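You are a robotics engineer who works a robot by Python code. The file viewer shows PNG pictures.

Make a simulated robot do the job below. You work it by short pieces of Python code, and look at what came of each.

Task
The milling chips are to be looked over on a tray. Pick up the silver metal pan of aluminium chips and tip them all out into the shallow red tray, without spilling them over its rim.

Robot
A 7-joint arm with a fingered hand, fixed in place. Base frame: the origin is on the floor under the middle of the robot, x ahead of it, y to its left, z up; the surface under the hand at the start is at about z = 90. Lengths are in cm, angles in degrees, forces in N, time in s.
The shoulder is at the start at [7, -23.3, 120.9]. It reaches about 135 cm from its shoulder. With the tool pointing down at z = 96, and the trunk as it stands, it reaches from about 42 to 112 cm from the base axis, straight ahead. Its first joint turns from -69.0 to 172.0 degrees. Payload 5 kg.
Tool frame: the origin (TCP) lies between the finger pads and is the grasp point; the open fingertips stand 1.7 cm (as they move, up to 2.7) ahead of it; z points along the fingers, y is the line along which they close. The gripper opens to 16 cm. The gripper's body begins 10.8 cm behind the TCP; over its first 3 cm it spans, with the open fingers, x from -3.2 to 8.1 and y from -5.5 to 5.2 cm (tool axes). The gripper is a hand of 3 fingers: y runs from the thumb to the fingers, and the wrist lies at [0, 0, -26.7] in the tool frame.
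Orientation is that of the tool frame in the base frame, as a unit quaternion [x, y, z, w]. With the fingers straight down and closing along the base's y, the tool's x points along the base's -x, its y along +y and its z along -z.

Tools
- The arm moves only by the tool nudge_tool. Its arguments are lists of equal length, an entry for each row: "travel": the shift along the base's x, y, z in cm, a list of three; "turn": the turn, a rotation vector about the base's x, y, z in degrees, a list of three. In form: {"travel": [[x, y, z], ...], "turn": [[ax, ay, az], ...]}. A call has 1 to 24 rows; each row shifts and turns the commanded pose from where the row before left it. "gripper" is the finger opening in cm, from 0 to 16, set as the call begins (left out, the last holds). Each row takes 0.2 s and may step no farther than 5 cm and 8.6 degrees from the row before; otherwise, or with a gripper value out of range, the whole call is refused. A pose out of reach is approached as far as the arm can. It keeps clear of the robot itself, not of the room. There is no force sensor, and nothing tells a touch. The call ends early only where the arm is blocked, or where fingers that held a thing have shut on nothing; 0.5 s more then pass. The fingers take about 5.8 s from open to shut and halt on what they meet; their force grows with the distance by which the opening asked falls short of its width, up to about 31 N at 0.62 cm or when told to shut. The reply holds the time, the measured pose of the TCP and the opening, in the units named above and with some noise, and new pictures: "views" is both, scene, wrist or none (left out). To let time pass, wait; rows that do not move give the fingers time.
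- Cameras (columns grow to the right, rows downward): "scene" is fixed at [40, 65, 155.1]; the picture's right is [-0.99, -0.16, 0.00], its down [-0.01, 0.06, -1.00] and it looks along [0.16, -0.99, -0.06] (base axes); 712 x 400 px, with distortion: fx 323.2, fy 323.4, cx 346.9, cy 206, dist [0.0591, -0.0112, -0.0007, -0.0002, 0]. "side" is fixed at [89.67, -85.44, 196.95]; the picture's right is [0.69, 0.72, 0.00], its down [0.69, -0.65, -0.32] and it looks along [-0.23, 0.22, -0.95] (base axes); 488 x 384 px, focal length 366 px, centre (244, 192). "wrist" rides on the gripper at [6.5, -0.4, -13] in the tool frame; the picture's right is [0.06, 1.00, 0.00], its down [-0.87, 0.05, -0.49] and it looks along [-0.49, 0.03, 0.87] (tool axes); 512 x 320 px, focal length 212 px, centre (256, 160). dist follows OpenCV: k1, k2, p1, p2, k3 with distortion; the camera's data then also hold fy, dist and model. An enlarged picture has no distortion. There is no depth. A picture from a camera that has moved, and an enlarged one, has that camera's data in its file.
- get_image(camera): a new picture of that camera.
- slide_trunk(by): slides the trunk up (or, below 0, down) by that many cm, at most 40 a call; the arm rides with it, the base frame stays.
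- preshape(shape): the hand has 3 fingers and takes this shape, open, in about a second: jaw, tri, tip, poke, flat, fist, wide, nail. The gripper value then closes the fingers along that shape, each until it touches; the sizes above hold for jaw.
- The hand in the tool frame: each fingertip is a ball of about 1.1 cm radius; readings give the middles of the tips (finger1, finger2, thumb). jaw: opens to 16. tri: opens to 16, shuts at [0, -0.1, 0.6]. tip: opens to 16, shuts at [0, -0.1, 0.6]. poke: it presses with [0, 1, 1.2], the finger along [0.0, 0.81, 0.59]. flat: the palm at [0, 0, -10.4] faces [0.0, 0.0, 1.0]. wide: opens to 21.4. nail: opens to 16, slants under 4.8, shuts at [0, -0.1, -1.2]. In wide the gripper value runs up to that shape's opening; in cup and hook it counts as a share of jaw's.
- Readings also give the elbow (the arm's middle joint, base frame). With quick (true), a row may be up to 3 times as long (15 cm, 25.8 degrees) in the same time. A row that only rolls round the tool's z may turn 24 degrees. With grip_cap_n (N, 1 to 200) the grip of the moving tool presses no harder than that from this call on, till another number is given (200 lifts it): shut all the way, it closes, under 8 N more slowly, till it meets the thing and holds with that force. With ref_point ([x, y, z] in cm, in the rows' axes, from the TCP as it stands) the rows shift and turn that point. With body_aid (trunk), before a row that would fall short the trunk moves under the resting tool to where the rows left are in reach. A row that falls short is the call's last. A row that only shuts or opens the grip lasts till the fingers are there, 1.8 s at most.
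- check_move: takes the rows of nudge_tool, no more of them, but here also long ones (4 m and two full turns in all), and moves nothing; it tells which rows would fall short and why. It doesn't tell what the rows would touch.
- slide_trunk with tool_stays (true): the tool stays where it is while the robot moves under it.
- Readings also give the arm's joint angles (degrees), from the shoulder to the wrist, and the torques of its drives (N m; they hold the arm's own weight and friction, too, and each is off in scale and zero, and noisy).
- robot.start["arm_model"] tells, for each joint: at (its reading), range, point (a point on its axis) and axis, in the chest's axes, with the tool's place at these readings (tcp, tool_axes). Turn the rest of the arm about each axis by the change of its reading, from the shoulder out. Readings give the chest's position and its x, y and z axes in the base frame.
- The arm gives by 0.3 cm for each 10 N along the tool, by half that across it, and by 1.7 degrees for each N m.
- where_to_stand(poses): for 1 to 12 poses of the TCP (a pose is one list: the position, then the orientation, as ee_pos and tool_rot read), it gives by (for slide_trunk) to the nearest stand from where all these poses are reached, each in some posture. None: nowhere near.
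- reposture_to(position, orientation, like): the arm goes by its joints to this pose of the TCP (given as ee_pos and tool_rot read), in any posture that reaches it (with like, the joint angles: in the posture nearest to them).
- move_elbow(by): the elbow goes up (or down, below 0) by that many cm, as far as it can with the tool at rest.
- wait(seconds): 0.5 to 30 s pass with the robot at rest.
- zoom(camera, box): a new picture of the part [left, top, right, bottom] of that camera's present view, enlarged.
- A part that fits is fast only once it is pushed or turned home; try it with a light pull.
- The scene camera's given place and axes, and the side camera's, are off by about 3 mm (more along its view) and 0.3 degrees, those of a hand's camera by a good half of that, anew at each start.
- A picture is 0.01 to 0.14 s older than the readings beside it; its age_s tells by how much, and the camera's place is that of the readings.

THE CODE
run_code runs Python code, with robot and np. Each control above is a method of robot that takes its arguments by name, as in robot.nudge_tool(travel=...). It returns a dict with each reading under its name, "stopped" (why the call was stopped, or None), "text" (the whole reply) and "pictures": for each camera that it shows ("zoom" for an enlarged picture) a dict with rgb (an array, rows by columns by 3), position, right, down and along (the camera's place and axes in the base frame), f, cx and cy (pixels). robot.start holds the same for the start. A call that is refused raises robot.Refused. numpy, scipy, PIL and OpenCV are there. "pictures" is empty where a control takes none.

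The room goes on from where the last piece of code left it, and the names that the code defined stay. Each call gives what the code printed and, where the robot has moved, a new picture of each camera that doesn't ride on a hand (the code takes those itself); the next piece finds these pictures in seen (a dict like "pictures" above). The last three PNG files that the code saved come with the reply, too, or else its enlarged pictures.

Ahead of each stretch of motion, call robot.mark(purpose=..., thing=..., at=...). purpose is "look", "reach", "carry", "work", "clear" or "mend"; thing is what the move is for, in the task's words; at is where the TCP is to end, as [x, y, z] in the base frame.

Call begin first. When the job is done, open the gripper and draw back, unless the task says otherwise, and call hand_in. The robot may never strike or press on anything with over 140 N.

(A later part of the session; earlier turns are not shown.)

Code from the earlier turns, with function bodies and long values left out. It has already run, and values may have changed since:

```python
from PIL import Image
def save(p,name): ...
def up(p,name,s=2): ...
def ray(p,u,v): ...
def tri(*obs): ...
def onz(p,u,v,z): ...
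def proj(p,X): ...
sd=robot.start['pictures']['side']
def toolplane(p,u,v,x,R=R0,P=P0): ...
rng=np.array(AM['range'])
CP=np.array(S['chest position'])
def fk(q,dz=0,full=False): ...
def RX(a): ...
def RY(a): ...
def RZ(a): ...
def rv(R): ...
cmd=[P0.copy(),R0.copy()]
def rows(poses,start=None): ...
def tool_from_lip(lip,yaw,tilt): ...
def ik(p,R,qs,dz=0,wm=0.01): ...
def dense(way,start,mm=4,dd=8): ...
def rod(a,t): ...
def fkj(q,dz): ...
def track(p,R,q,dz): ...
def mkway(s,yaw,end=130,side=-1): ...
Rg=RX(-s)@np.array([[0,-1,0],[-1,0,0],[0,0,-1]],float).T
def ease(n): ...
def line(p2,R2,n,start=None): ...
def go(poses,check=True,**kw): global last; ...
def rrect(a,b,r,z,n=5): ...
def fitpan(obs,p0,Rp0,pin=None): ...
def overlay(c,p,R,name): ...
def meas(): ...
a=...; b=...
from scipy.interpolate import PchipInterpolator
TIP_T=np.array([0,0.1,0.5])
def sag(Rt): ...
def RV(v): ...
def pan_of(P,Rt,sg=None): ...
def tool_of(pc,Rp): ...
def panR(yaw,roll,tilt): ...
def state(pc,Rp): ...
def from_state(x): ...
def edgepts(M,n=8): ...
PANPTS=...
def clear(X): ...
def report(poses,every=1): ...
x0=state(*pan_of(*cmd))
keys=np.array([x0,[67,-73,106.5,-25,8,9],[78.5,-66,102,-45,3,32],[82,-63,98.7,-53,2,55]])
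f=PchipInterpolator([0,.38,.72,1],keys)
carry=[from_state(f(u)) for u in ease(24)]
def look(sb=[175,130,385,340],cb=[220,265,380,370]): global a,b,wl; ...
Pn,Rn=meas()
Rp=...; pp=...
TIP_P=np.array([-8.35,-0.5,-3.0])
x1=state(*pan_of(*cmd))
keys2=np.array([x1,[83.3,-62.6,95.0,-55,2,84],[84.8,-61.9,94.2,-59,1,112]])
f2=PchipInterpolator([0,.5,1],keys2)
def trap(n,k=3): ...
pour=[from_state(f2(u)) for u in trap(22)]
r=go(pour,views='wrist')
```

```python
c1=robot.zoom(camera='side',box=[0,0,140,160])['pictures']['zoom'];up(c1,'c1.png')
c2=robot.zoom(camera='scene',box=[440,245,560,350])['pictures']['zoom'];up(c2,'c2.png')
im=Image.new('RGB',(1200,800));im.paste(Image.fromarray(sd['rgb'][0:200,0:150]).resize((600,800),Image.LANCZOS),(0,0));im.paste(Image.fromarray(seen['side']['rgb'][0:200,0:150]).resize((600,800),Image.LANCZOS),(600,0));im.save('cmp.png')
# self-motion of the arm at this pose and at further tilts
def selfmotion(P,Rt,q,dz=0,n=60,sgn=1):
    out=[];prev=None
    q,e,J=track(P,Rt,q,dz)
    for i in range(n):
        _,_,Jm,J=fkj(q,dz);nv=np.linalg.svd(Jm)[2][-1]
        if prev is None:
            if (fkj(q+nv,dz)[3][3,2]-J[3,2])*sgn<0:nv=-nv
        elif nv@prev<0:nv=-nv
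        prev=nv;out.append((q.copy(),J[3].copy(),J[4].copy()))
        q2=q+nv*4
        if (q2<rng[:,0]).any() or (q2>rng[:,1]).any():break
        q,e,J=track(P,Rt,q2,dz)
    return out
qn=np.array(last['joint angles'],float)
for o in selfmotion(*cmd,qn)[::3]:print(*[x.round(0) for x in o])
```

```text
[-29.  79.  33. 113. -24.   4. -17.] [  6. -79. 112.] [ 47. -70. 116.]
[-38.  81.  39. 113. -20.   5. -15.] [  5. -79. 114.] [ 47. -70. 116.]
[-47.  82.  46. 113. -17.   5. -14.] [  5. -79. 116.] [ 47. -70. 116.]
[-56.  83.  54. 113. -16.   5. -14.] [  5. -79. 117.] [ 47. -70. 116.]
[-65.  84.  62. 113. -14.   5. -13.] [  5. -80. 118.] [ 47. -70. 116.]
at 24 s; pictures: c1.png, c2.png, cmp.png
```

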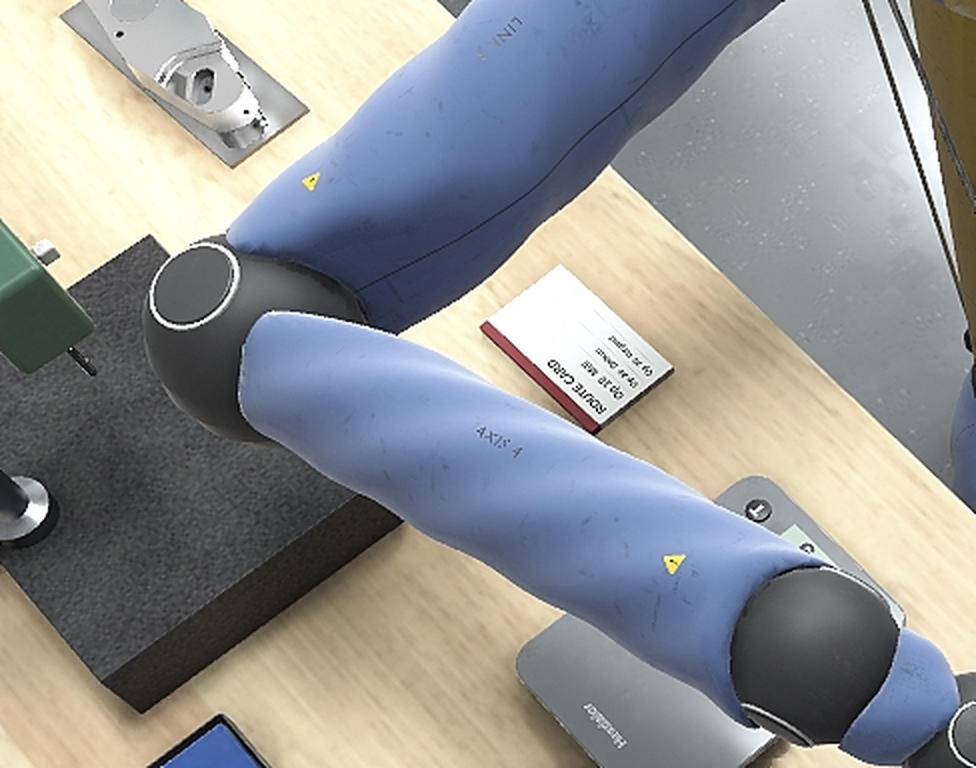

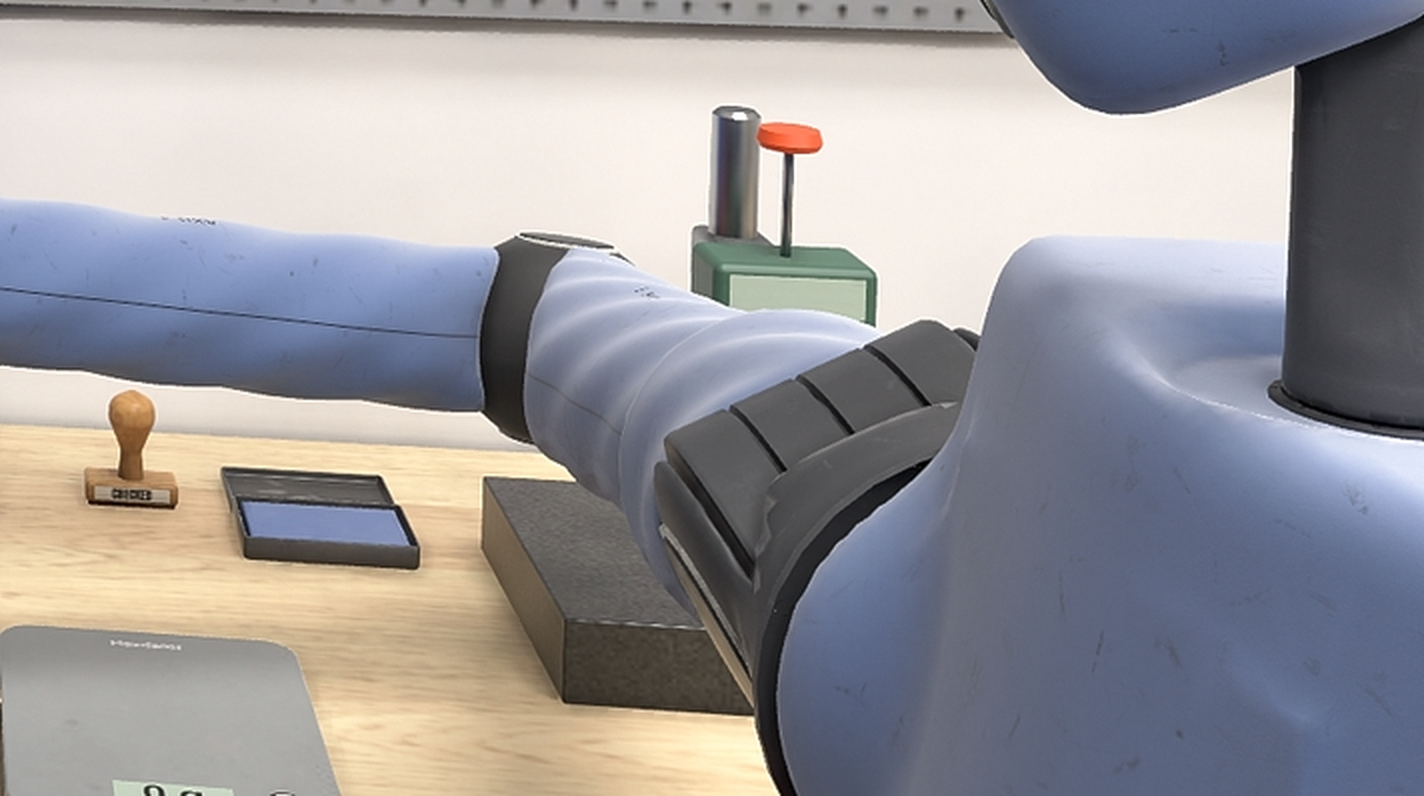

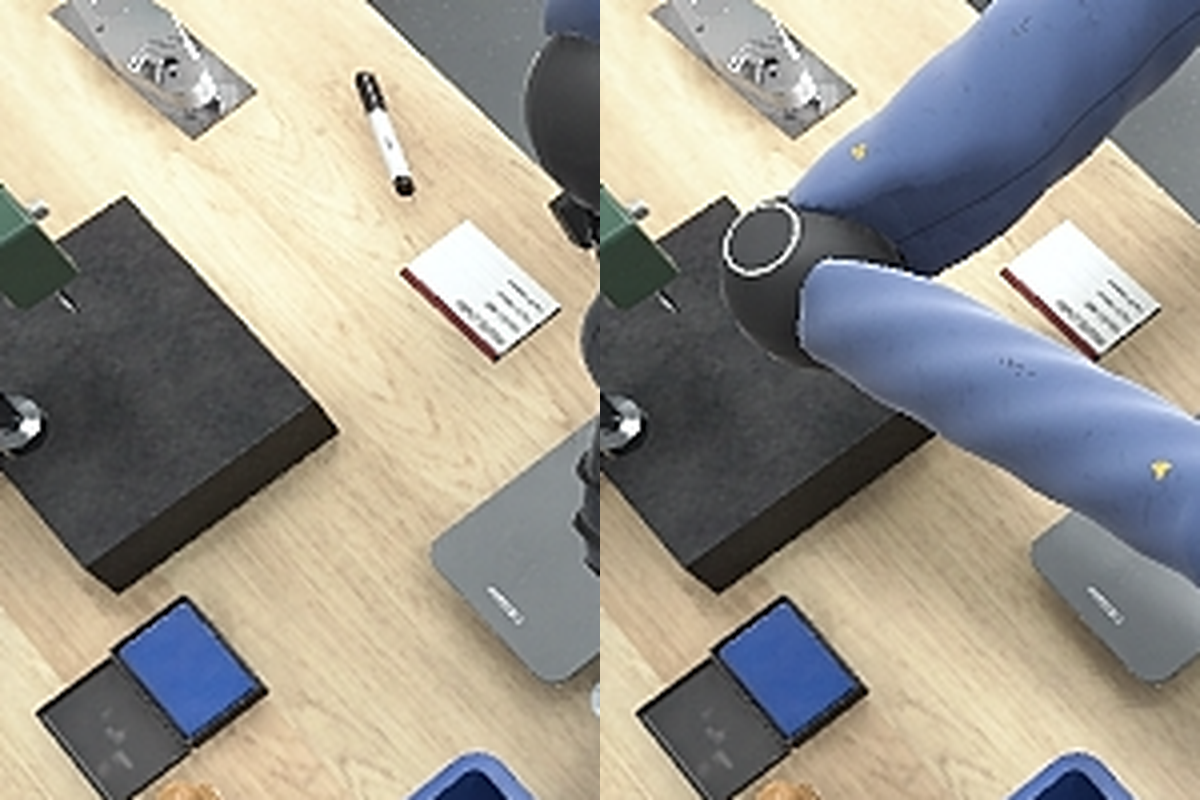

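```python
print('granite',tri((c1,108/2,684/2),(c2,484/2,477/2)),onz(c1,150/2,235/2,95),onz(sd,310/4,400/4,95))
print('gauge',tri((c1,0,300/2),(c2,700/2,245/2)),onz(c1,95/2,325/2,106),onz(c1,25/2,372/2,106))
Pn,Rn=meas()
pp,Rp=fitpan([(a,(-8.6,12.1,0),467,181),(a,(8.6,12.1,0),380,442),(a,(8.6,-12.1,0),494,506),(a,(-8,-11.5,-7),638,315),(a,(8,-11.5,-7),572,523),(b,(-8.6,-12.1,0),655,573),(b,(8.6,12.1,0),762,66),(b,(-8.6,12.1,0),822,118),(b,(-8,-11.5,-7),532,537),(b,(8,11.5,-7),655,44)],*pan_of(*cmd),pin=(TIP_P,Pn+Rn@TIP_T))
print(state(pp,Rp).round(1),'sag',rv(Rn.T@Rp@Rg).round(1),'model',sag(Rn).round(1),'tips',(Rp.T@(Pn+Rn@TIP_T-pp)).round(2),clear(pp+PANPTS@Rp.T), 'g',Rn.T@[0,0,-1])
print('other way')
for o in selfmotion(*cmd,qn,sgn=-1)[::4]:print(*[x.round(0) for x in o])
xs=state(*pan_of(*cmd))
for label,qs in (('now',qn),('elbow up',selfmotion(*cmd,qn)[-1][0])):
  for dz in (0,10,20):
    q1=qs.copy()
    for d in np.linspace(0,dz,11):q1,e,J1=track(*cmd,q1,d)
    for dyaw in (15,0,-15,-30):
        xe=np.array([87.5,-60.5,95.5,xs[3]+dyaw,0,137]);q=q1.copy();em=0
        for u in np.linspace(0,1,12):
            q,e,J=track(*from_state(xs+(xe-xs)*u),q,dz);em=max(em,e)
        print(label,dz,dyaw,'elbow0',J1[3].round(0),'end',q.round(0),round(em,1),J[3].round(0),J[4].round(0),J[5].round(0))
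```

```text
granite (array([   5.58, -100.19,   95.07]), [0.39, 0.39]) [-22.01 -78.73  95.  ] [  5.25 -79.03  95.  ]
gauge (array([ -3.94, -88.64, 113.95]), [0.43, 0.43]) [ -6.54 -85.67 106.  ] [ -6.55 -90.64 106.  ]
res 0.51
[ 83.8 -61.6  93.7 -63.3   5.2 111.7] sag [-3.6  2.9 11.8] model [-6.5  2.   6.7] tips [-8.31 -0.76 -2.88] (5.5, 2.6, 12.2) g [0.95647941 0.12490491 0.26371558]
other way
[-29.  79.  33. 113. -24.   4. -17.] [  6. -79. 112.] [ 47. -70. 116.]
[-17.  74.  27. 113. -31.   3. -19.] [  6. -78. 107.] [ 47. -70. 116.]
[ -7.  68.  25. 112. -40.   1. -23.] [  8. -76. 101.] [ 47. -71. 116.]
[  1.  60.  25. 112. -51.  -2. -26.] [ 11. -73.  94.] [ 47. -71. 116.]
[  8.  53.  28. 111. -62.  -5. -30.] [ 15. -69.  89.] [ 48. -71. 116.]
[ 14.  45.  32. 110. -72. -10. -33.] [ 20. -64.  85.] [ 48. -72. 116.]
[ 21.  38.  36. 109. -83. -14. -35.] [ 25. -60.  82.] [ 48. -73. 115.]
now 0 15 elbow0 [  6. -79. 112.] end [-10.  74.   8.  93.  -4.  50. -22.] 0.0 [  8. -77. 105.] [ 50. -81. 103.] [ 60. -80. 102.]
now 0 0 elbow0 [  6. -79. 112.] end [-20.  69.  18. 105.  -2.  28. -26.] 0.0 [  4. -76. 102.] [ 46. -74. 102.] [ 56. -72. 102.]
now 0 -15 elbow0 [  6. -79. 112.] end [-20.  67.  15. 115.   4.   5. -30.] 0.0 [  3. -75. 100.] [ 45. -66. 100.] [ 54. -64. 102.]
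now 0 -30 elbow0 [  6. -79. 112.] end [-11.  66.   1. 121.  16. -18. -38.] 0.0 [  6. -75.  98.] [ 46. -58.  99.] [ 54. -55. 102.]
now 10 15 elbow0 [  6. -79. 121.] end [ -6.  70.  -3.  88.  -2.  54. -28.] 0.0 [  9. -76. 111.] [ 50. -80. 103.] [ 60. -80. 102.]
now 10 0 elbow0 [  6. -79. 121.] end [-17.  67.   6. 100.   4.  32. -30.] 0.0 [  4. -75. 109.] [ 46. -73. 102.] [ 56. -72. 102.]
now 10 -15 elbow0 [  6. -79. 121.] end [-18.  64.   5. 110.  10.  10. -35.] 0.0 [  3. -74. 106.] [ 44. -66. 101.] [ 54. -64. 102.]
now 10 -30 elbow0 [  6. -79. 121.] end [-11.  58.  -3. 116.  18. -10. -45.] 0.0 [  5. -71. 101.] [ 45. -57.  99.] [ 54. -55. 102.]
now 20 15 elbow0 [  7. -79. 130.] end [ -0.  66. -13.  81.  -1.  58. -34.] 0.0 [ 11. -74. 117.] [ 51. -80. 104.] [ 60. -80. 102.]
now 20 0 elbow0 [  7. -79. 130.] end [-12.  65.  -6.  94.   9.  37. -33.] 0.0 [  6. -74. 116.] [ 46. -73. 103.] [ 56. -72. 102.]
now 20 -15 elbow0 [  7. -79. 130.] end [-14.  61.  -6. 103.  15.  16. -39.] 0.0 [  4. -72. 113.] [ 44. -65. 102.] [ 54. -64. 102.]
now 20 -30 elbow0 [  7. -79. 130.] end [-10.  54. -10. 109.  22.  -2. -49.] 0.0 [  5. -68. 107.] [ 45. -56. 100.] [ 54. -55. 102.]
elbow up 0 15 elbow0 [  5. -80. 118.] end [-66.  94.  36.  91.  44.  45.   3.] 0.0 [ 14. -79. 120.] [ 51. -81.  99.] [ 60. -80. 102.]
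elbow up 0 0 elbow0 [  5. -80. 118.] end [-66.  87.  41. 104.  30.  25. -11.] 0.0 [  8. -80. 118.] [ 46. -74. 101.] [ 56. -72. 102.]
elbow up 0 -15 elbow0 [  5. -80. 118.] end [-66.  88.  39. 114.  33.   2. -19.] 0.0 [  8. -80. 118.] [ 45. -67. 100.] [ 54. -64. 102.]
elbow up 0 -30 elbow0 [  5. -80. 118.] end [-66.  96.  33. 120.  47. -23. -26.] 0.0 [ 15. -79. 121.] [ 46. -59.  99.] [ 54. -55. 102.]
elbow up 10 15 elbow0 [  7. -80. 128.] end [-66. 115.  -0.  82.  84.  25.  16.] 1.5 [ 30. -74. 137.] [ 50. -84. 101.] [ 59. -80. 103.]
elbow up 10 0 elbow0 [  7. -80. 128.] end [-66. 100.  18.  97.  58.  21.  -5.] 0.0 [ 19. -78. 132.] [ 47. -75. 100.] [ 56. -72. 102.]
elbow up 10 -15 elbow0 [  7. -80. 128.] end [-66. 101.  17. 107.  58.  -0. -16.] 0.0 [ 19. -78. 132.] [ 45. -67. 100.] [ 54. -64. 102.]
elbow up 10 -30 elbow0 [  7. -80. 128.] end [-66. 122.   0. 112.  84. -30. -22.] 0.4 [ 36. -71. 140.] [ 47. -60. 100.] [ 54. -55. 102.]
elbow up 20 15 elbow0 [ 13. -79. 140.] end [-66. 110.   2.  85.  74.  29.   8.] 7.0 [ 22. -77. 144.] [ 47. -81. 109.] [ 56. -79. 110.]
elbow up 20 0 elbow0 [ 13. -79. 140.] end [-66. 111.   1.  94.  71.  13.  -2.] 4.8 [ 22. -77. 143.] [ 45. -75. 107.] [ 54. -72. 108.]
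elbow up 20 -15 elbow0 [ 13. -79. 140.] end [-66. 115.  -2. 102.  75.  -7. -10.] 5.2 [ 25. -77. 145.] [ 44. -69. 107.] [ 53. -65. 108.]
elbow up 20 -30 elbow0 [ 13. -79. 140.] end [-66. 115.   4. 110.  72. -24. -19.] 7.3 [ 36. -70. 150.] [ 46. -64. 109.] [ 53. -58. 110.]
at 24 s; pictures: none, as the robot has not moved
```

```python
last=robot.slide_trunk(by=14,tool_stays=True);print(last['text'],last['stopped'])
print('err',(meas()[0]-cmd[0]).round(2),rv(meas()[1]@cmd[1].T).round(1))
TIP_P=np.array([-8.3,-0.75,-2.9]);OFF=np.array([-0.14,0.13,0.0])
def sag(Rt):
    g=Rt.T@[0,0,-1.];return np.array([-13*g[2]-11*g[2]**3,2.5,12.3*g[0]])
xs=state(*pan_of(*cmd));print(xs.round(1))
keys3=np.array([xs,[86,-61.3,94.5,-64,2,125],[88.5,-60.8,95.6,-65,1,138]])
f3=PchipInterpolator([0,.55,1],keys3)
pour2=[from_state(f3(u)) for u in trap(16,2)]
report(pour2,3)
def elbows(poses,every=3):
    q=np.array(last['joint angles'],float);dz=last['chest position'][2]-CP[2]
    for i,(P,Rt) in enumerate(poses):
        q,e,J=track(P,Rt,q,dz)
        if i%every==0 or i==len(poses)-1:print(i,J[3].round(0),J[4].round(0),J[5].round(0))
elbows(pour2)
T,U=rows(pour2);print(robot.check_move(travel=T,turn=U)['text'])
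```

```text
t: 26.2
ee_pos: [78.76, -56.11, 106.52]
tool_rot: [-0.219, 0.766, 0.09, 0.598]
width: 0.0
shape: jaw
fingertips: [[1.5, 1.49, 0.63], [-1.53, 0.9, 0.48], [0.08, -0.82, 0.34]]
joint angles: [-28.5, 79.7, 15.0, 111.0, -7.4, 4.4, -23.0]
joint torques: [18.49, 36.67, 23.5, 6.47, 4.54, 0.23, -0.15]
elbow: [5.67, -78.57, 125.06]
trunk travel left (down, up): [-73.9, 20.1]
chest position: [0.27, -0.86, 134.63]
chest axes: [[1.0, 0.0, -0.0024], [0.0, 1.0, 0.0066], [0.0024, -0.0066, 1.0]] None
err [-0.12  0.17 -0.05] [ 0.2  0.1 -0.1]
[ 83.9 -61.6  93.8 -63.3   5.  111.7]
0 [ 78.8 -56.3 106.5] [ 84. -62.  94. -63.   5. 112.] pan (5.5, 2.7, 12.2) arm (15.9, 18.7, 17.7) cam 7.7 [-28.  80.  13. 110.  -6.   6. -23.] 0.0 step 0.1 0.8
3 [ 78.6 -56.4 106.4] [ 85. -61.  94. -64.   3. 117.] pan (5.5, 3.1, 12.0) arm (14.5, 17.8, 16.6) cam 6.6 [-26.  77.  11. 109.  -1.   8. -27.] 0.0 step 0.1 1.6
6 [ 78.4 -56.5 106.2] [ 85. -61.  94. -64.   2. 122.] pan (5.5, 3.5, 11.7) arm (13.1, 16.8, 15.9) cam 5.6 [-24.  75.   8. 108.   2.  12. -30.] 0.0 step 0.1 1.7
9 [ 78.3 -56.6 106. ] [ 86. -61.  95. -64.   2. 127.] pan (5.5, 4.0, 11.2) arm (11.5, 15.7, 15.8) cam 5.0 [-21.  71.   5. 106.   5.  16. -33.] 0.0 step 0.1 1.8
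12 [ 78.4 -56.7 105.9] [ 87. -61.  95. -65.   1. 133.] pan (5.5, 4.5, 10.5) arm (9.6, 13.0, 16.1) cam 5.1 [-18.  67.   2. 103.   8.  20. -35.] 0.0 step 0.1 1.9
15 [ 78.7 -56.8 105.7] [ 88. -61.  96. -65.   1. 138.] pan (5.6, 5.0, 10.1) arm (7.8, 10.5, 16.4) cam 5.8 [-15.  64.  -0. 101.  10.  25. -37.] 0.0 step 0.1 1.0
0 [  6. -79. 125.] [ 47. -70. 116.] [ 55. -67. 113.]
3 [  5. -78. 123.] [ 46. -70. 113.] [ 55. -67. 111.]
6 [  5. -78. 120.] [ 45. -70. 110.] [ 54. -68. 109.]
9 [  4. -77. 117.] [ 45. -70. 107.] [ 54. -68. 106.]
12 [  4. -75. 113.] [ 45. -70. 104.] [ 55. -69. 103.]
15 [  5. -74. 110.] [ 46. -70. 101.] [ 55. -69. 101.]
every row is in reach
fingertips at the last pose, as now bent (base frame): [[78.7, -55.2, 104.2], [78.2, -55.5, 107.2], [79.2, -57.2, 106.1]]
at 26 s; pictures: scene, side
```

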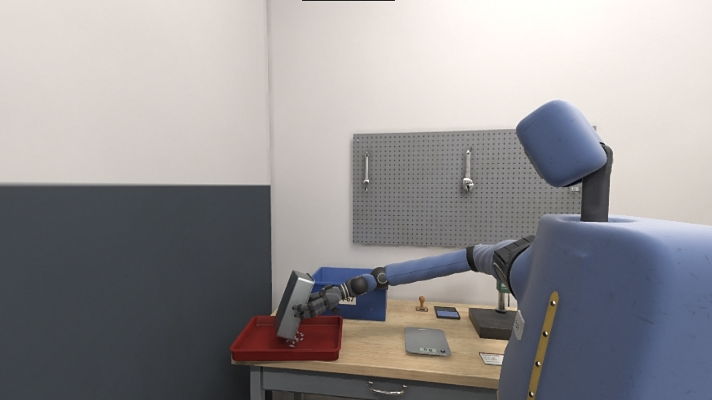

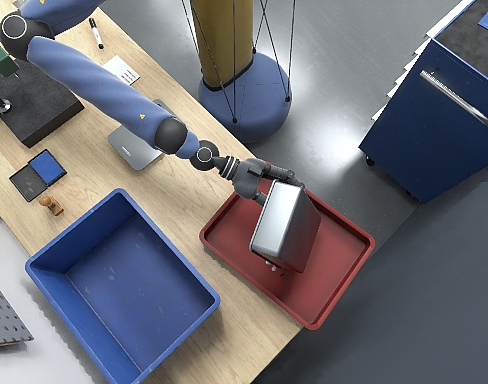

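```python
robot.mark(purpose='work',thing='aluminium chips into the shallow red tray',at=pour2[-1][0].round(1).tolist())
r=go(pour2+[pour2[-1]]*2,views='wrist')
if r: look()
```

```text
t: 29.9
ee_pos: [78.5, -56.57, 105.79]
tool_rot: [-0.211, 0.603, 0.109, 0.762]
width: 0.09
shape: jaw
fingertips: [[1.5, 1.49, 0.63], [-1.46, 1.01, 0.54], [-0.05, -0.69, 0.37]]
joint angles: [-15.2, 63.5, 1.2, 102.5, 9.0, 23.7, -37.9]
joint torques: [17.07, 39.05, 21.62, 11.92, 3.9, 0.78, -0.12]
elbow: [4.05, -73.45, 109.95]
joints allow a turn about the tool's z of: [240.0, -140.0]
trunk travel left (down, up): [-73.9, 20.1]
chest position: [0.26, -0.83, 134.63]
chest axes: [[1.0, 0.0, -0.0023], [0.0, 1.0, 0.0064], [0.0023, -0.0064, 1.0]]
stopped None err [-0.16  0.18  0.1 ] [ 0.3 -0.2 -0. ]
at 30 s; pictures: scene, side, w1.png, a.png, b.png
```

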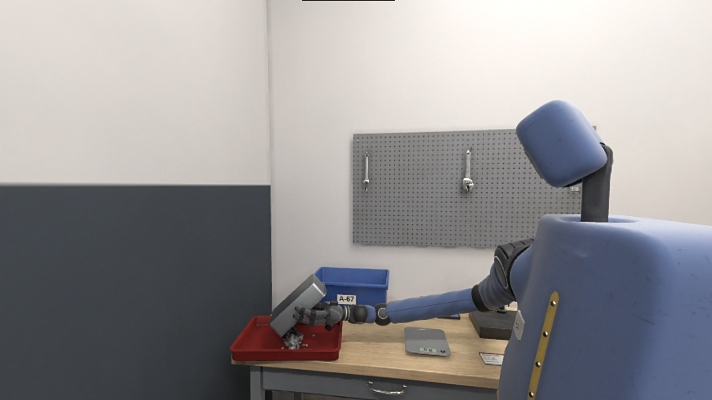

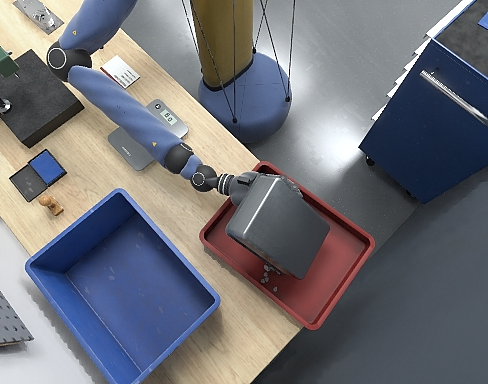

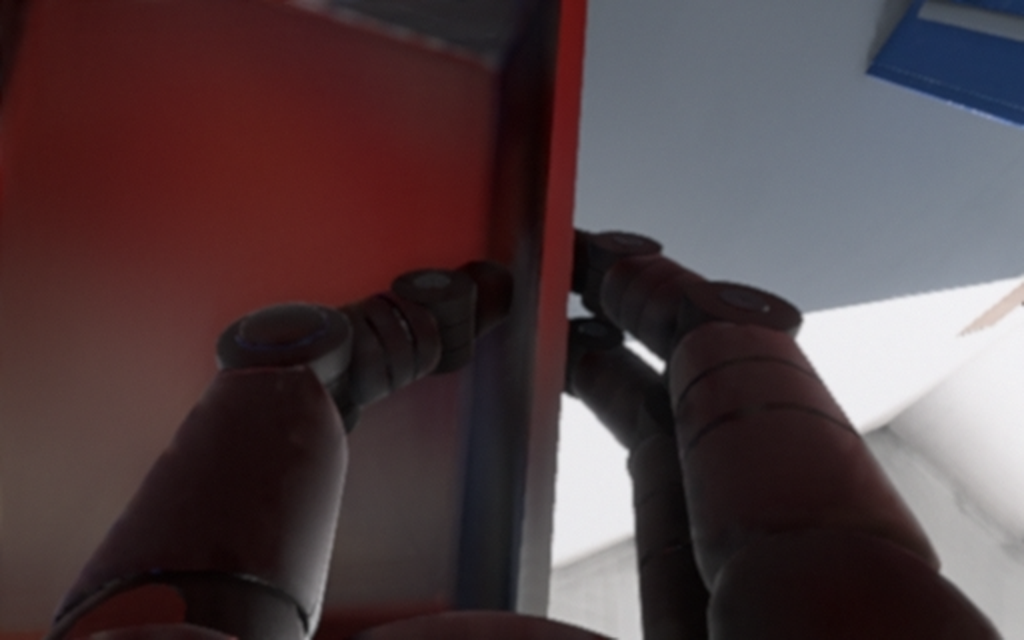

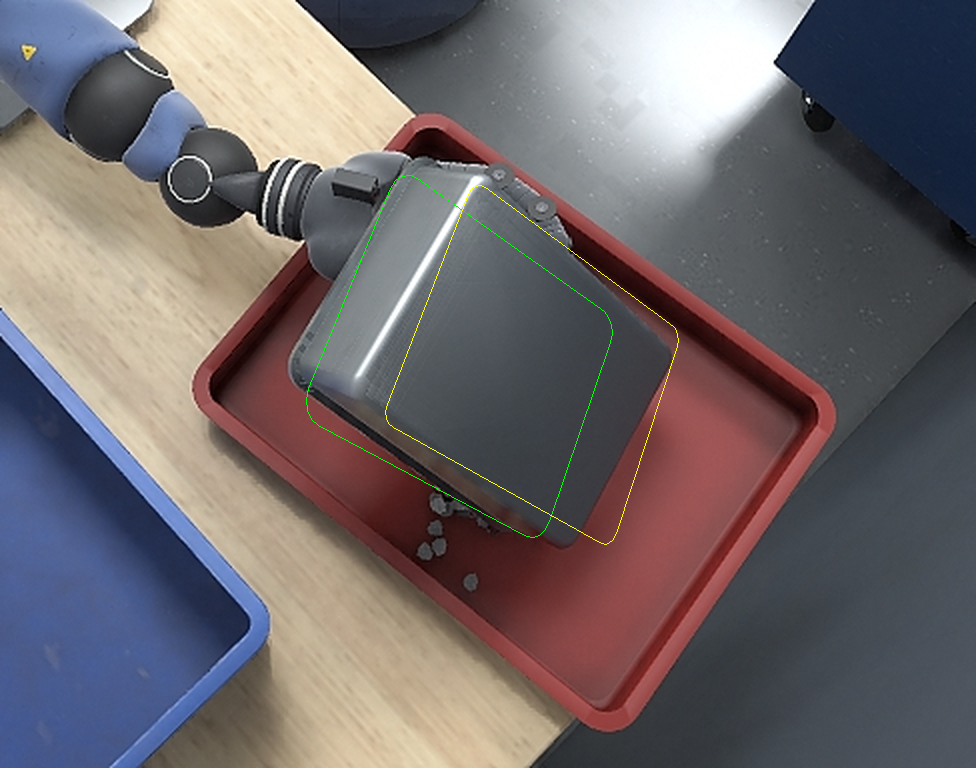

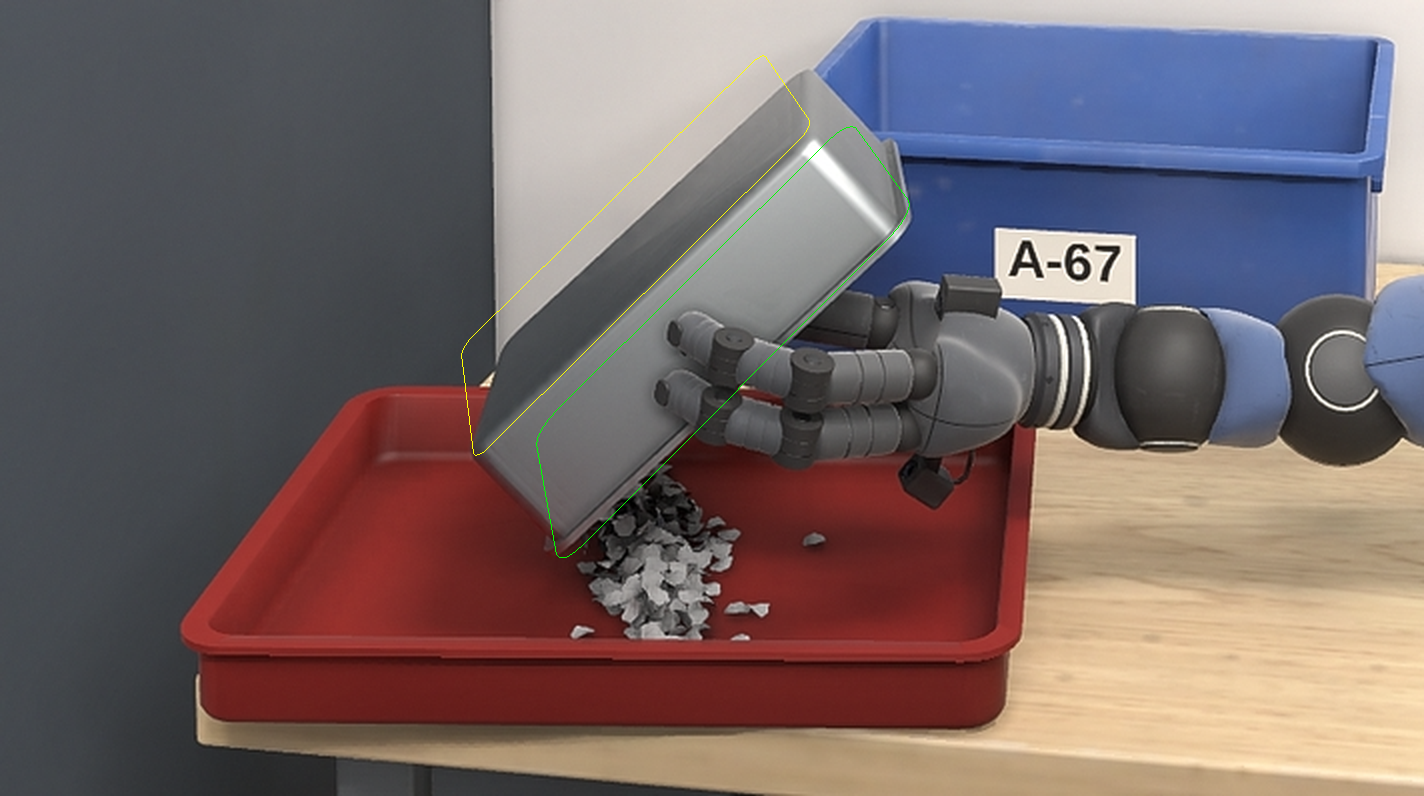

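```python
xs=state(*pan_of(*cmd))
keys4=np.array([xs,[88,-61,99,-64,1,133],[83.5,-63,99.5,-56,2,92],[80,-65,103,-47,3,45]])
f4=PchipInterpolator([0,.18,.58,1],keys4)
back=[from_state(f4(u)) for u in trap(20,2)]
report(back,2);elbows(back,2)
T,U=rows(back);print(robot.check_move(travel=T,turn=U)['text'],np.linalg.norm(U,axis=1).max())
```

```text
0 [ 78.7 -56.8 106.4] [ 88. -61.  96. -65.   1. 138.] pan (5.8, 5.7, 10.3) arm (8.6, 11.3, 16.3) cam 5.9 [-15.  64.   1. 102.   9.  24. -37.] 0.0 step 0.7 0.2
2 [ 78.8 -56.7 109. ] [ 88. -61.  99. -64.   1. 135.] pan (7.1, 8.0, 11.6) arm (12.1, 15.3, 15.8) cam 7.2 [-17.  67.   4. 104.   7.  21. -35.] 0.0 step 1.2 1.7
4 [ 79.  -56.7 110.2] [ 88. -61.  99. -63.   1. 130.] pan (7.7, 8.6, 12.4) arm (14.8, 18.7, 15.2) cam 8.5 [-20.  71.   7. 106.   4.  17. -32.] 0.0 step 0.5 3.0
6 [ 79.5 -56.6 111.1] [ 87. -62.  99. -61.   1. 120.] pan (8.1, 8.6, 13.4) arm (18.6, 22.0, 16.7) cam 10.9 [-26.  78.  14. 108.  -2.  12. -27.] 0.0 step 0.5 5.2
8 [ 80.1 -56.3 111.8] [ 85. -62.  99. -59.   2. 108.] pan (8.5, 8.7, 14.5) arm (22.2, 24.7, 21.8) cam 14.4 [-30.  84.  21. 109. -14.   7. -22.] 0.0 step 0.5 6.3
10 [ 80.8 -55.6 112. ] [ 84. -63.  99. -57.   2.  95.] pan (8.3, 8.8, 15.7) arm (24.7, 26.8, 27.2) cam 17.8 [-30.  92.  23. 109. -24.   4. -16.] 0.0 step 0.5 6.1
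12 [ 81.4 -54.9 111.8] [ 83. -63. 100. -54.   2.  84.] pan (7.6, 9.1, 16.3) arm (25.4, 28.1, 30.4) cam 20.7 [-31. 102.  23. 109. -31.   2.  -9.] 0.0 step 0.5 5.6
14 [ 82.  -54.1 111.5] [ 82. -64. 101. -52.   2.  72.] pan (7.3, 8.3, 16.0) arm (25.8, 29.1, 32.6) cam 23.5 [-34. 112.  23. 108. -37.   1.  -3.] 0.0 step 0.5 5.7
16 [ 82.2 -53.2 111.1] [ 81. -64. 102. -50.   3.  60.] pan (7.4, 7.9, 15.8) arm (25.8, 29.5, 34.8) cam 26.0 [-37. 122.  24. 106. -43.   3.   1.] 0.0 step 0.5 5.8
18 [ 82.2 -52.4 110.4] [ 80. -65. 103. -48.   3.  48.] pan (7.8, 7.8, 15.6) arm (25.3, 29.3, 36.8) cam 27.4 [-40. 132.  24. 104. -49.   6.   4.] 0.0 step 0.5 5.9
19 [ 82.2 -52.2 110.2] [ 80. -65. 103. -47.   3.  45.] pan (7.9, 7.8, 15.5) arm (25.1, 29.2, 37.2) cam 27.6 [-41. 134.  24. 103. -51.   6.   4.] 0.0 step 0.3 3.0
0 [  4. -74. 110.] [ 46. -70. 102.] [ 55. -69. 102.]
2 [  4. -75. 113.] [ 46. -70. 106.] [ 55. -69. 106.]
4 [  5. -77. 117.] [ 46. -71. 110.] [ 55. -69. 109.]
6 [  6. -78. 123.] [ 47. -71. 116.] [ 56. -69. 114.]
8 [  8. -79. 129.] [ 49. -70. 124.] [ 58. -68. 121.]
10 [ 12. -79. 136.] [ 53. -68. 131.] [ 60. -65. 126.]
12 [ 17. -78. 144.] [ 57. -64. 136.] [ 63. -62. 130.]
14 [ 23. -75. 152.] [ 61. -60. 140.] [ 66. -58. 133.]
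16 [ 29. -70. 158.] [ 65. -54. 143.] [ 70. -54. 135.]
18 [ 34. -64. 162.] [ 69. -48. 144.] [ 73. -50. 135.]
19 [ 36. -63. 163.] [ 70. -46. 144.] [ 74. -48. 135.]
every row is in reach
fingertips at the last pose, as now bent (base frame): [[80.2, -52.2, 109.1], [82.6, -50.5, 109.8], [82.5, -52.7, 110.3]] 6.319435945396976
at 30 s; pictures: scene, side
```

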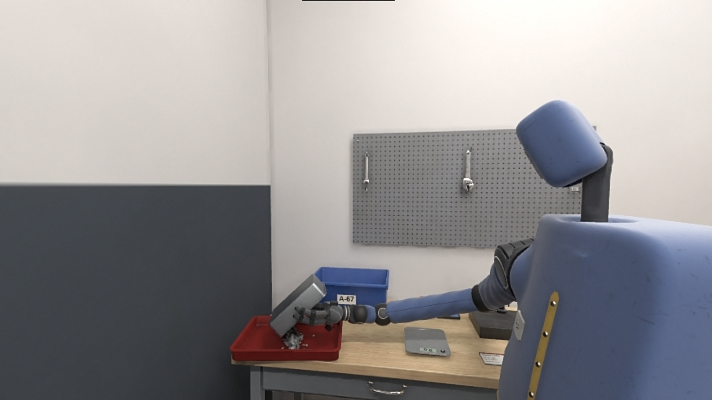

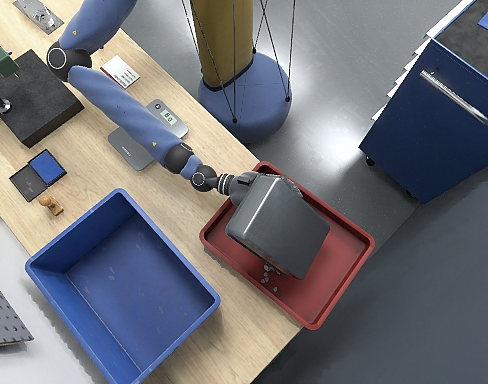

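```python
robot.mark(purpose='carry',thing='silver metal pan',at=[42.0,-67.0,94.3])
r=go(back,views='wrist')
if r: look()
```

```text
t: 34.4
ee_pos: [81.95, -52.11, 110.31]
tool_rot: [-0.365, 0.915, -0.124, 0.119]
width: 0.09
shape: jaw
fingertips: [[1.53, 1.18, 0.52], [-1.48, 1.06, 0.43], [0.05, -0.9, 0.58]]
joint angles: [-39.8, 134.3, 23.7, 104.6, -51.0, 6.0, 4.7]
joint torques: [42.16, 20.03, 16.29, -8.69, 0.25, -1.62, 0.1]
elbow: [35.25, -62.41, 163.54]
joints allow a turn about the tool's z of: [170.0, -180.0]
trunk travel left (down, up): [-73.9, 20.1]
chest position: [0.65, -0.67, 135.0]
chest axes: [[1.0, 0.0, -0.0044], [0.0, 1.0, 0.0051], [0.0044, -0.0051, 1.0]]
stopped None err [-0.25  0.13  0.12] [0.1 0.  0.1]
at 34 s; pictures: scene, side, w1.png, a.png, b.png
```

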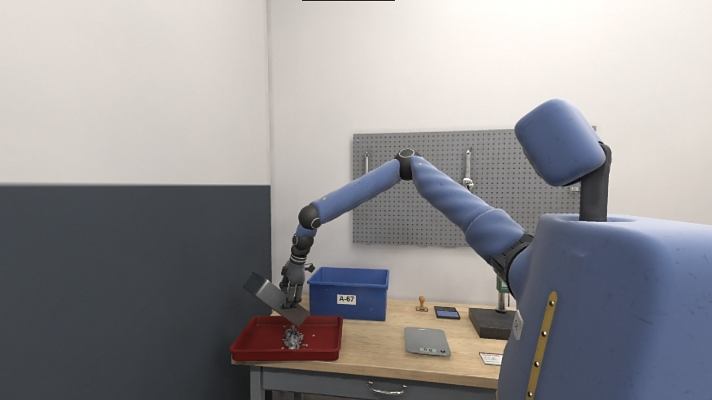

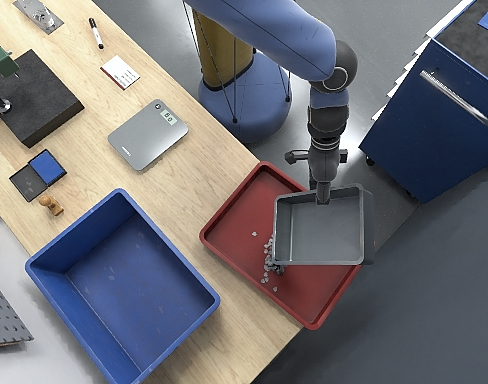

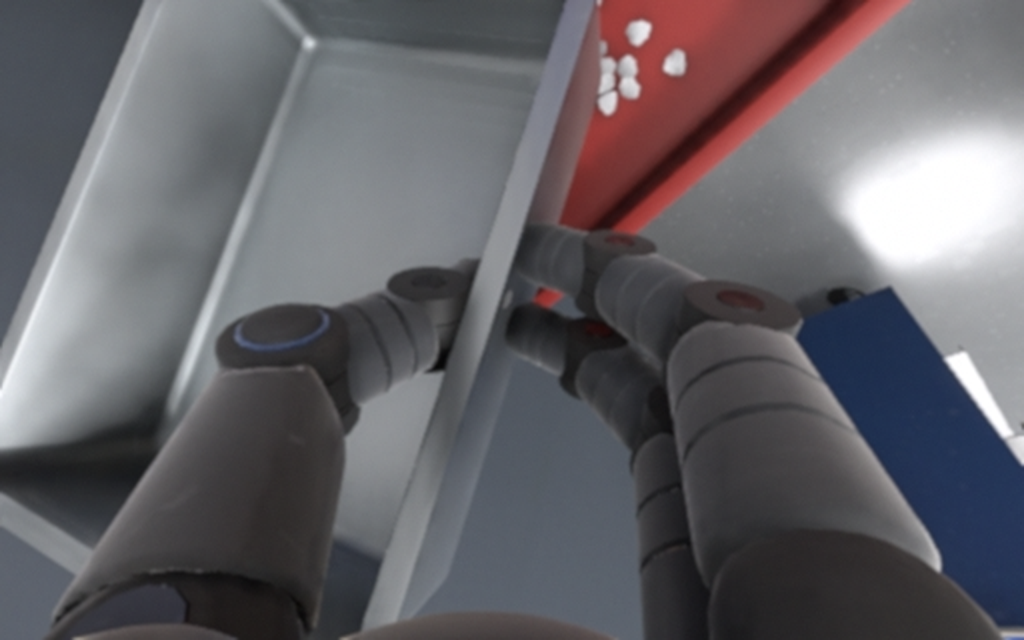

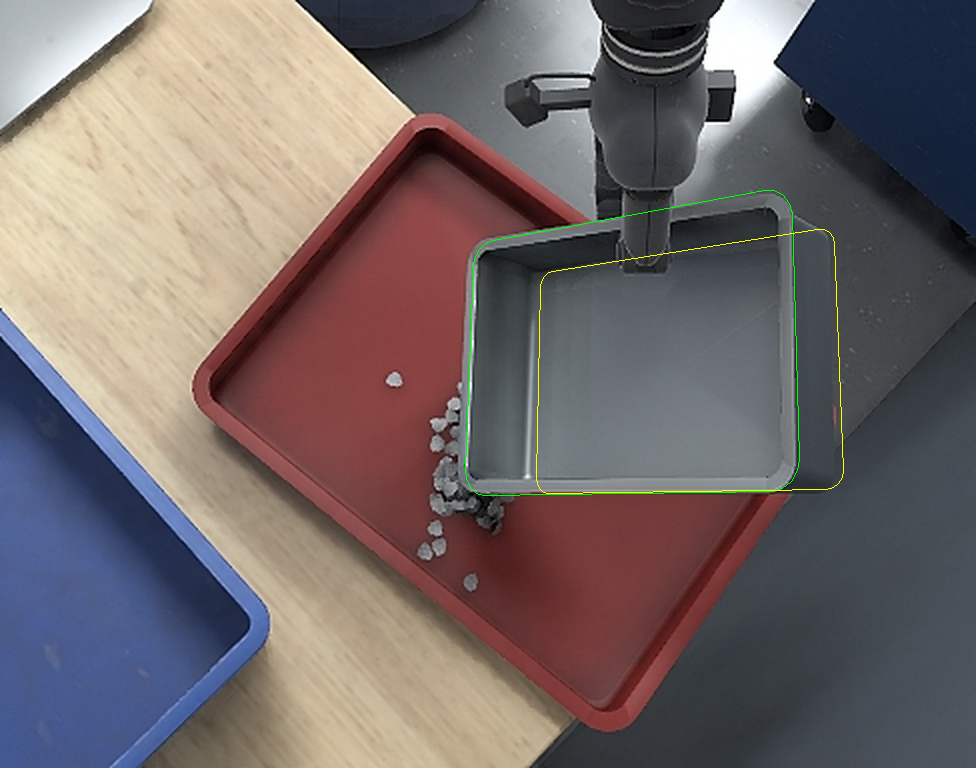

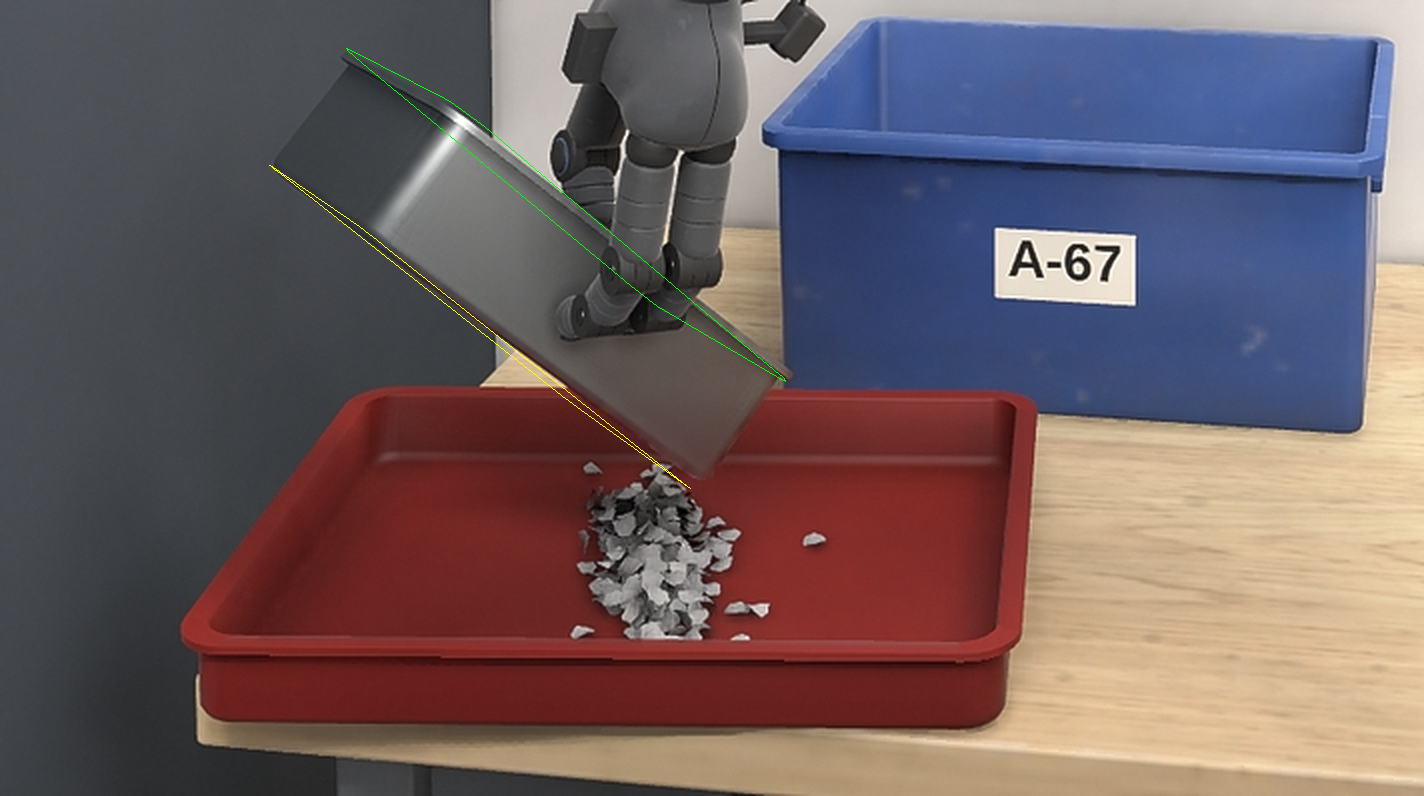

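```python
Rset=Rg@RV(np.array([0,-3.0,0]))
Pset=np.array([42.0,-67.3,94.45])
xs=state(*pan_of(*cmd));xa=state(*pan_of(Pset+[4,0.5,12.5],Rset));xb=state(*pan_of(Pset+[0,0,6.5],Rset))
print(xa.round(1),xb.round(1))
keys5=np.array([xs,[67,-73,106.5,-25,8,12],xa,xb])
f5=PchipInterpolator([0,.36,.8,1],keys5)
ret=[from_state(f5(u)) for u in trap(20,3)]
report(ret,1);elbows(ret,4)
ok=min(clear((lambda pr:pr[0]+PANPTS@pr[1].T)(pan_of(*x)))[0] for x in ret)
print(ok)
if ok>2:
    r=go(ret,views='wrist')
    if r: look([125,100,265,230],[325,285,435,370])
```

```text
[ 53.7 -79.3 106.9  -4.2  17.1  -0.2] [ 49.7 -79.8 100.9  -4.2  17.1  -0.2]
0 [ 81.4 -52.5 110.1] [ 79. -65. 103. -46.   3.  43.] pan (8.3, 7.8, 15.1) arm (25.0, 29.1, 37.1) cam 27.9 [-41. 135.  23. 104. -51.   7.   3.] 0.0 step 0.9 2.3
1 [ 79.7 -53.  109.8] [ 78. -66. 104. -43.   4.  38.] pan (9.1, 7.9, 14.4) arm (24.8, 28.9, 36.9) cam 28.3 [-40. 136.  22. 104. -53.   8.   1.] 0.0 step 1.8 4.6
2 [ 77.1 -53.9 109.4] [ 76. -68. 104. -40.   4.  32.] pan (9.1, 8.0, 13.5) arm (24.4, 28.5, 36.6) cam 28.7 [-40. 138.  20. 106. -56.   8.  -2.] 0.0 step 2.8 6.7
3 [ 74.4 -54.8 109. ] [ 74. -69. 105. -36.   5.  26.] pan (8.2, 8.2, 12.6) arm (23.9, 28.0, 36.1) cam 28.7 [-40. 140.  18. 107. -58.   8.  -4.] 0.0 step 2.9 6.4
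4 [ 71.6 -55.8 108.6] [ 72. -70. 106. -33.   6.  21.] pan (6.5, 8.3, 11.8) arm (23.4, 27.4, 35.5) cam 28.5 [-39. 141.  16. 110. -60.   8.  -7.] 0.0 step 3.0 5.8
5 [ 68.8 -56.9 108.2] [ 70. -71. 106. -30.   7.  17.] pan (6.0, 8.4, 11.1) arm (22.9, 26.9, 34.8) cam 28.3 [-39. 142.  15. 112. -62.   7.  -9.] 0.0 step 3.0 5.2
6 [ 66.1 -58.  107.9] [ 68. -73. 106. -26.   8.  13.] pan (5.8, 8.5, 10.4) arm (22.4, 26.4, 34.0) cam 28.2 [-38. 142.  13. 115. -63.   5. -11.] 0.0 step 3.0 4.5
7 [ 63.4 -59.  107.6] [ 66. -74. 107. -23.   9.  11.] pan (5.5, 8.4, 9.8) arm (21.8, 26.0, 33.1) cam 28.1 [-37. 142.  11. 118. -64.   3. -13.] 0.0 step 2.9 3.9
8 [ 60.7 -60.2 107.4] [ 64. -75. 107. -20.  10.   8.] pan (5.0, 8.2, 9.3) arm (21.4, 25.6, 32.0) cam 28.2 [-35. 141.   9. 120. -64.   1. -16.] 0.0 step 3.0 4.1
9 [ 57.9 -61.5 107.2] [ 62. -76. 107. -17.  11.   6.] pan (4.5, 8.0, 8.7) arm (21.3, 25.3, 30.9) cam 28.5 [-34. 141.   6. 123. -65.  -1. -19.] 0.0 step 3.1 4.3
10 [ 55.2 -62.8 107.1] [ 61. -77. 107. -13.  13.   4.] pan (3.9, 7.9, 8.2) arm (21.7, 25.0, 29.8) cam 29.0 [-32. 140.   4. 126. -65.  -4. -23.] 0.0 step 3.0 4.2
11 [ 52.6 -64.1 107. ] [ 59. -77. 107. -10.  14.   3.] pan (3.5, 7.7, 7.7) arm (22.4, 24.8, 28.8) cam 29.7 [-30. 139.   1. 128. -66.  -6. -26.] 0.0 step 2.9 3.9
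12 [ 50.3 -65.2 107. ] [ 57. -78. 107.  -7.  16.   1.] pan (3.4, 7.5, 7.3) arm (23.4, 24.7, 27.8) cam 30.4 [-29. 138.  -1. 131. -66.  -9. -28.] 0.0 step 2.6 3.3
13 [ 48.2 -66.1 107. ] [ 56. -79. 107.  -5.  17.   0.] pan (3.3, 7.4, 6.9) arm (24.4, 24.6, 27.0) cam 31.2 [-27. 137.  -3. 133. -67. -11. -30.] 0.0 step 2.2 2.4
14 [ 46.6 -66.7 107. ] [ 54. -79. 107.  -4.  17.  -0.] pan (3.1, 7.3, 6.6) arm (25.3, 24.5, 26.5) cam 31.9 [-26. 137.  -5. 134. -67. -13. -31.] 0.0 step 1.8 1.3
15 [ 45.2 -66.9 106.7] [ 53. -79. 107.  -4.  17.  -0.] pan (3.0, 7.1, 6.4) arm (26.0, 24.3, 26.2) cam 32.4 [-25. 136.  -7. 135. -67. -14. -31.] 0.0 step 1.4 0.1
16 [ 44.1 -67.1 105.3] [ 52. -80. 105.  -4.  17.  -0.] pan (2.5, 5.7, 6.2) arm (25.7, 22.9, 25.7) cam 31.9 [-26. 135.  -8. 136. -67. -16. -31.] 0.0 step 1.8 0.0
17 [ 43.  -67.2 103.2] [ 51. -80. 103.  -4.  17.  -0.] pan (3.1, 3.6, 6.1) arm (25.1, 20.8, 25.3) cam 30.9 [-28. 134.  -8. 136. -66. -19. -30.] 0.0 step 2.4 0.0
18 [ 42.3 -67.3 101.7] [ 50. -80. 102.  -4.  17.  -0.] pan (3.0, 2.1, 6.0) arm (24.6, 19.3, 25.2) cam 30.1 [-29. 133.  -8. 137. -66. -21. -29.] 0.0 step 1.7 0.0
19 [ 42.  -67.3 101. ] [ 50. -80. 101.  -4.  17.  -0.] pan (3.1, 1.3, 6.0) arm (24.4, 18.5, 25.2) cam 29.8 [-30. 133.  -8. 137. -66. -22. -28.] 0.0 step 0.8 0.0
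0 [ 36. -62. 164.] [ 70. -46. 144.] [ 74. -48. 135.]
4 [ 38. -58. 167.] [ 68. -42. 142.] [ 70. -46. 133.]
8 [ 36. -58. 169.] [ 61. -42. 138.] [ 61. -47. 130.]
12 [ 30. -61. 170.] [ 52. -45. 137.] [ 50. -50. 129.]
16 [ 27. -63. 169.] [ 46. -47. 135.] [ 44. -51. 127.]
19 [ 29. -65. 166.] [ 45. -47. 130.] [ 42. -51. 122.]
2.5
t: 38.7
ee_pos: [41.86, -67.21, 101.11]
tool_rot: [-0.67, 0.671, -0.222, -0.226]
width: 0.06
shape: jaw
fingertips: [[1.45, 1.06, 0.53], [-1.54, 1.21, 0.61], [0.05, -0.9, 0.58]]
joint angles: [-28.9, 129.4, -5.4, 137.9, -71.5, -21.4, -27.2]
joint torques: [24.64, 26.85, 9.37, -0.7, -2.51, -1.18, 0.21]
elbow: [27.37, -67.03, 164.09]
joints allow a turn about the tool's z of: [200.0, -140.0]
trunk travel left (down, up): [-73.9, 20.1]
chest position: [0.32, -0.72, 134.78]
chest axes: [[1.0, 0.0, -0.0029], [0.0001, 1.0, 0.0057], [0.0029, -0.0057, 1.0]]
stopped None err [-0.14  0.09  0.16] [ 0.1  0.3 -0.2]
at 39 s; pictures: scene, side, w1.png, a.png, b.png
```

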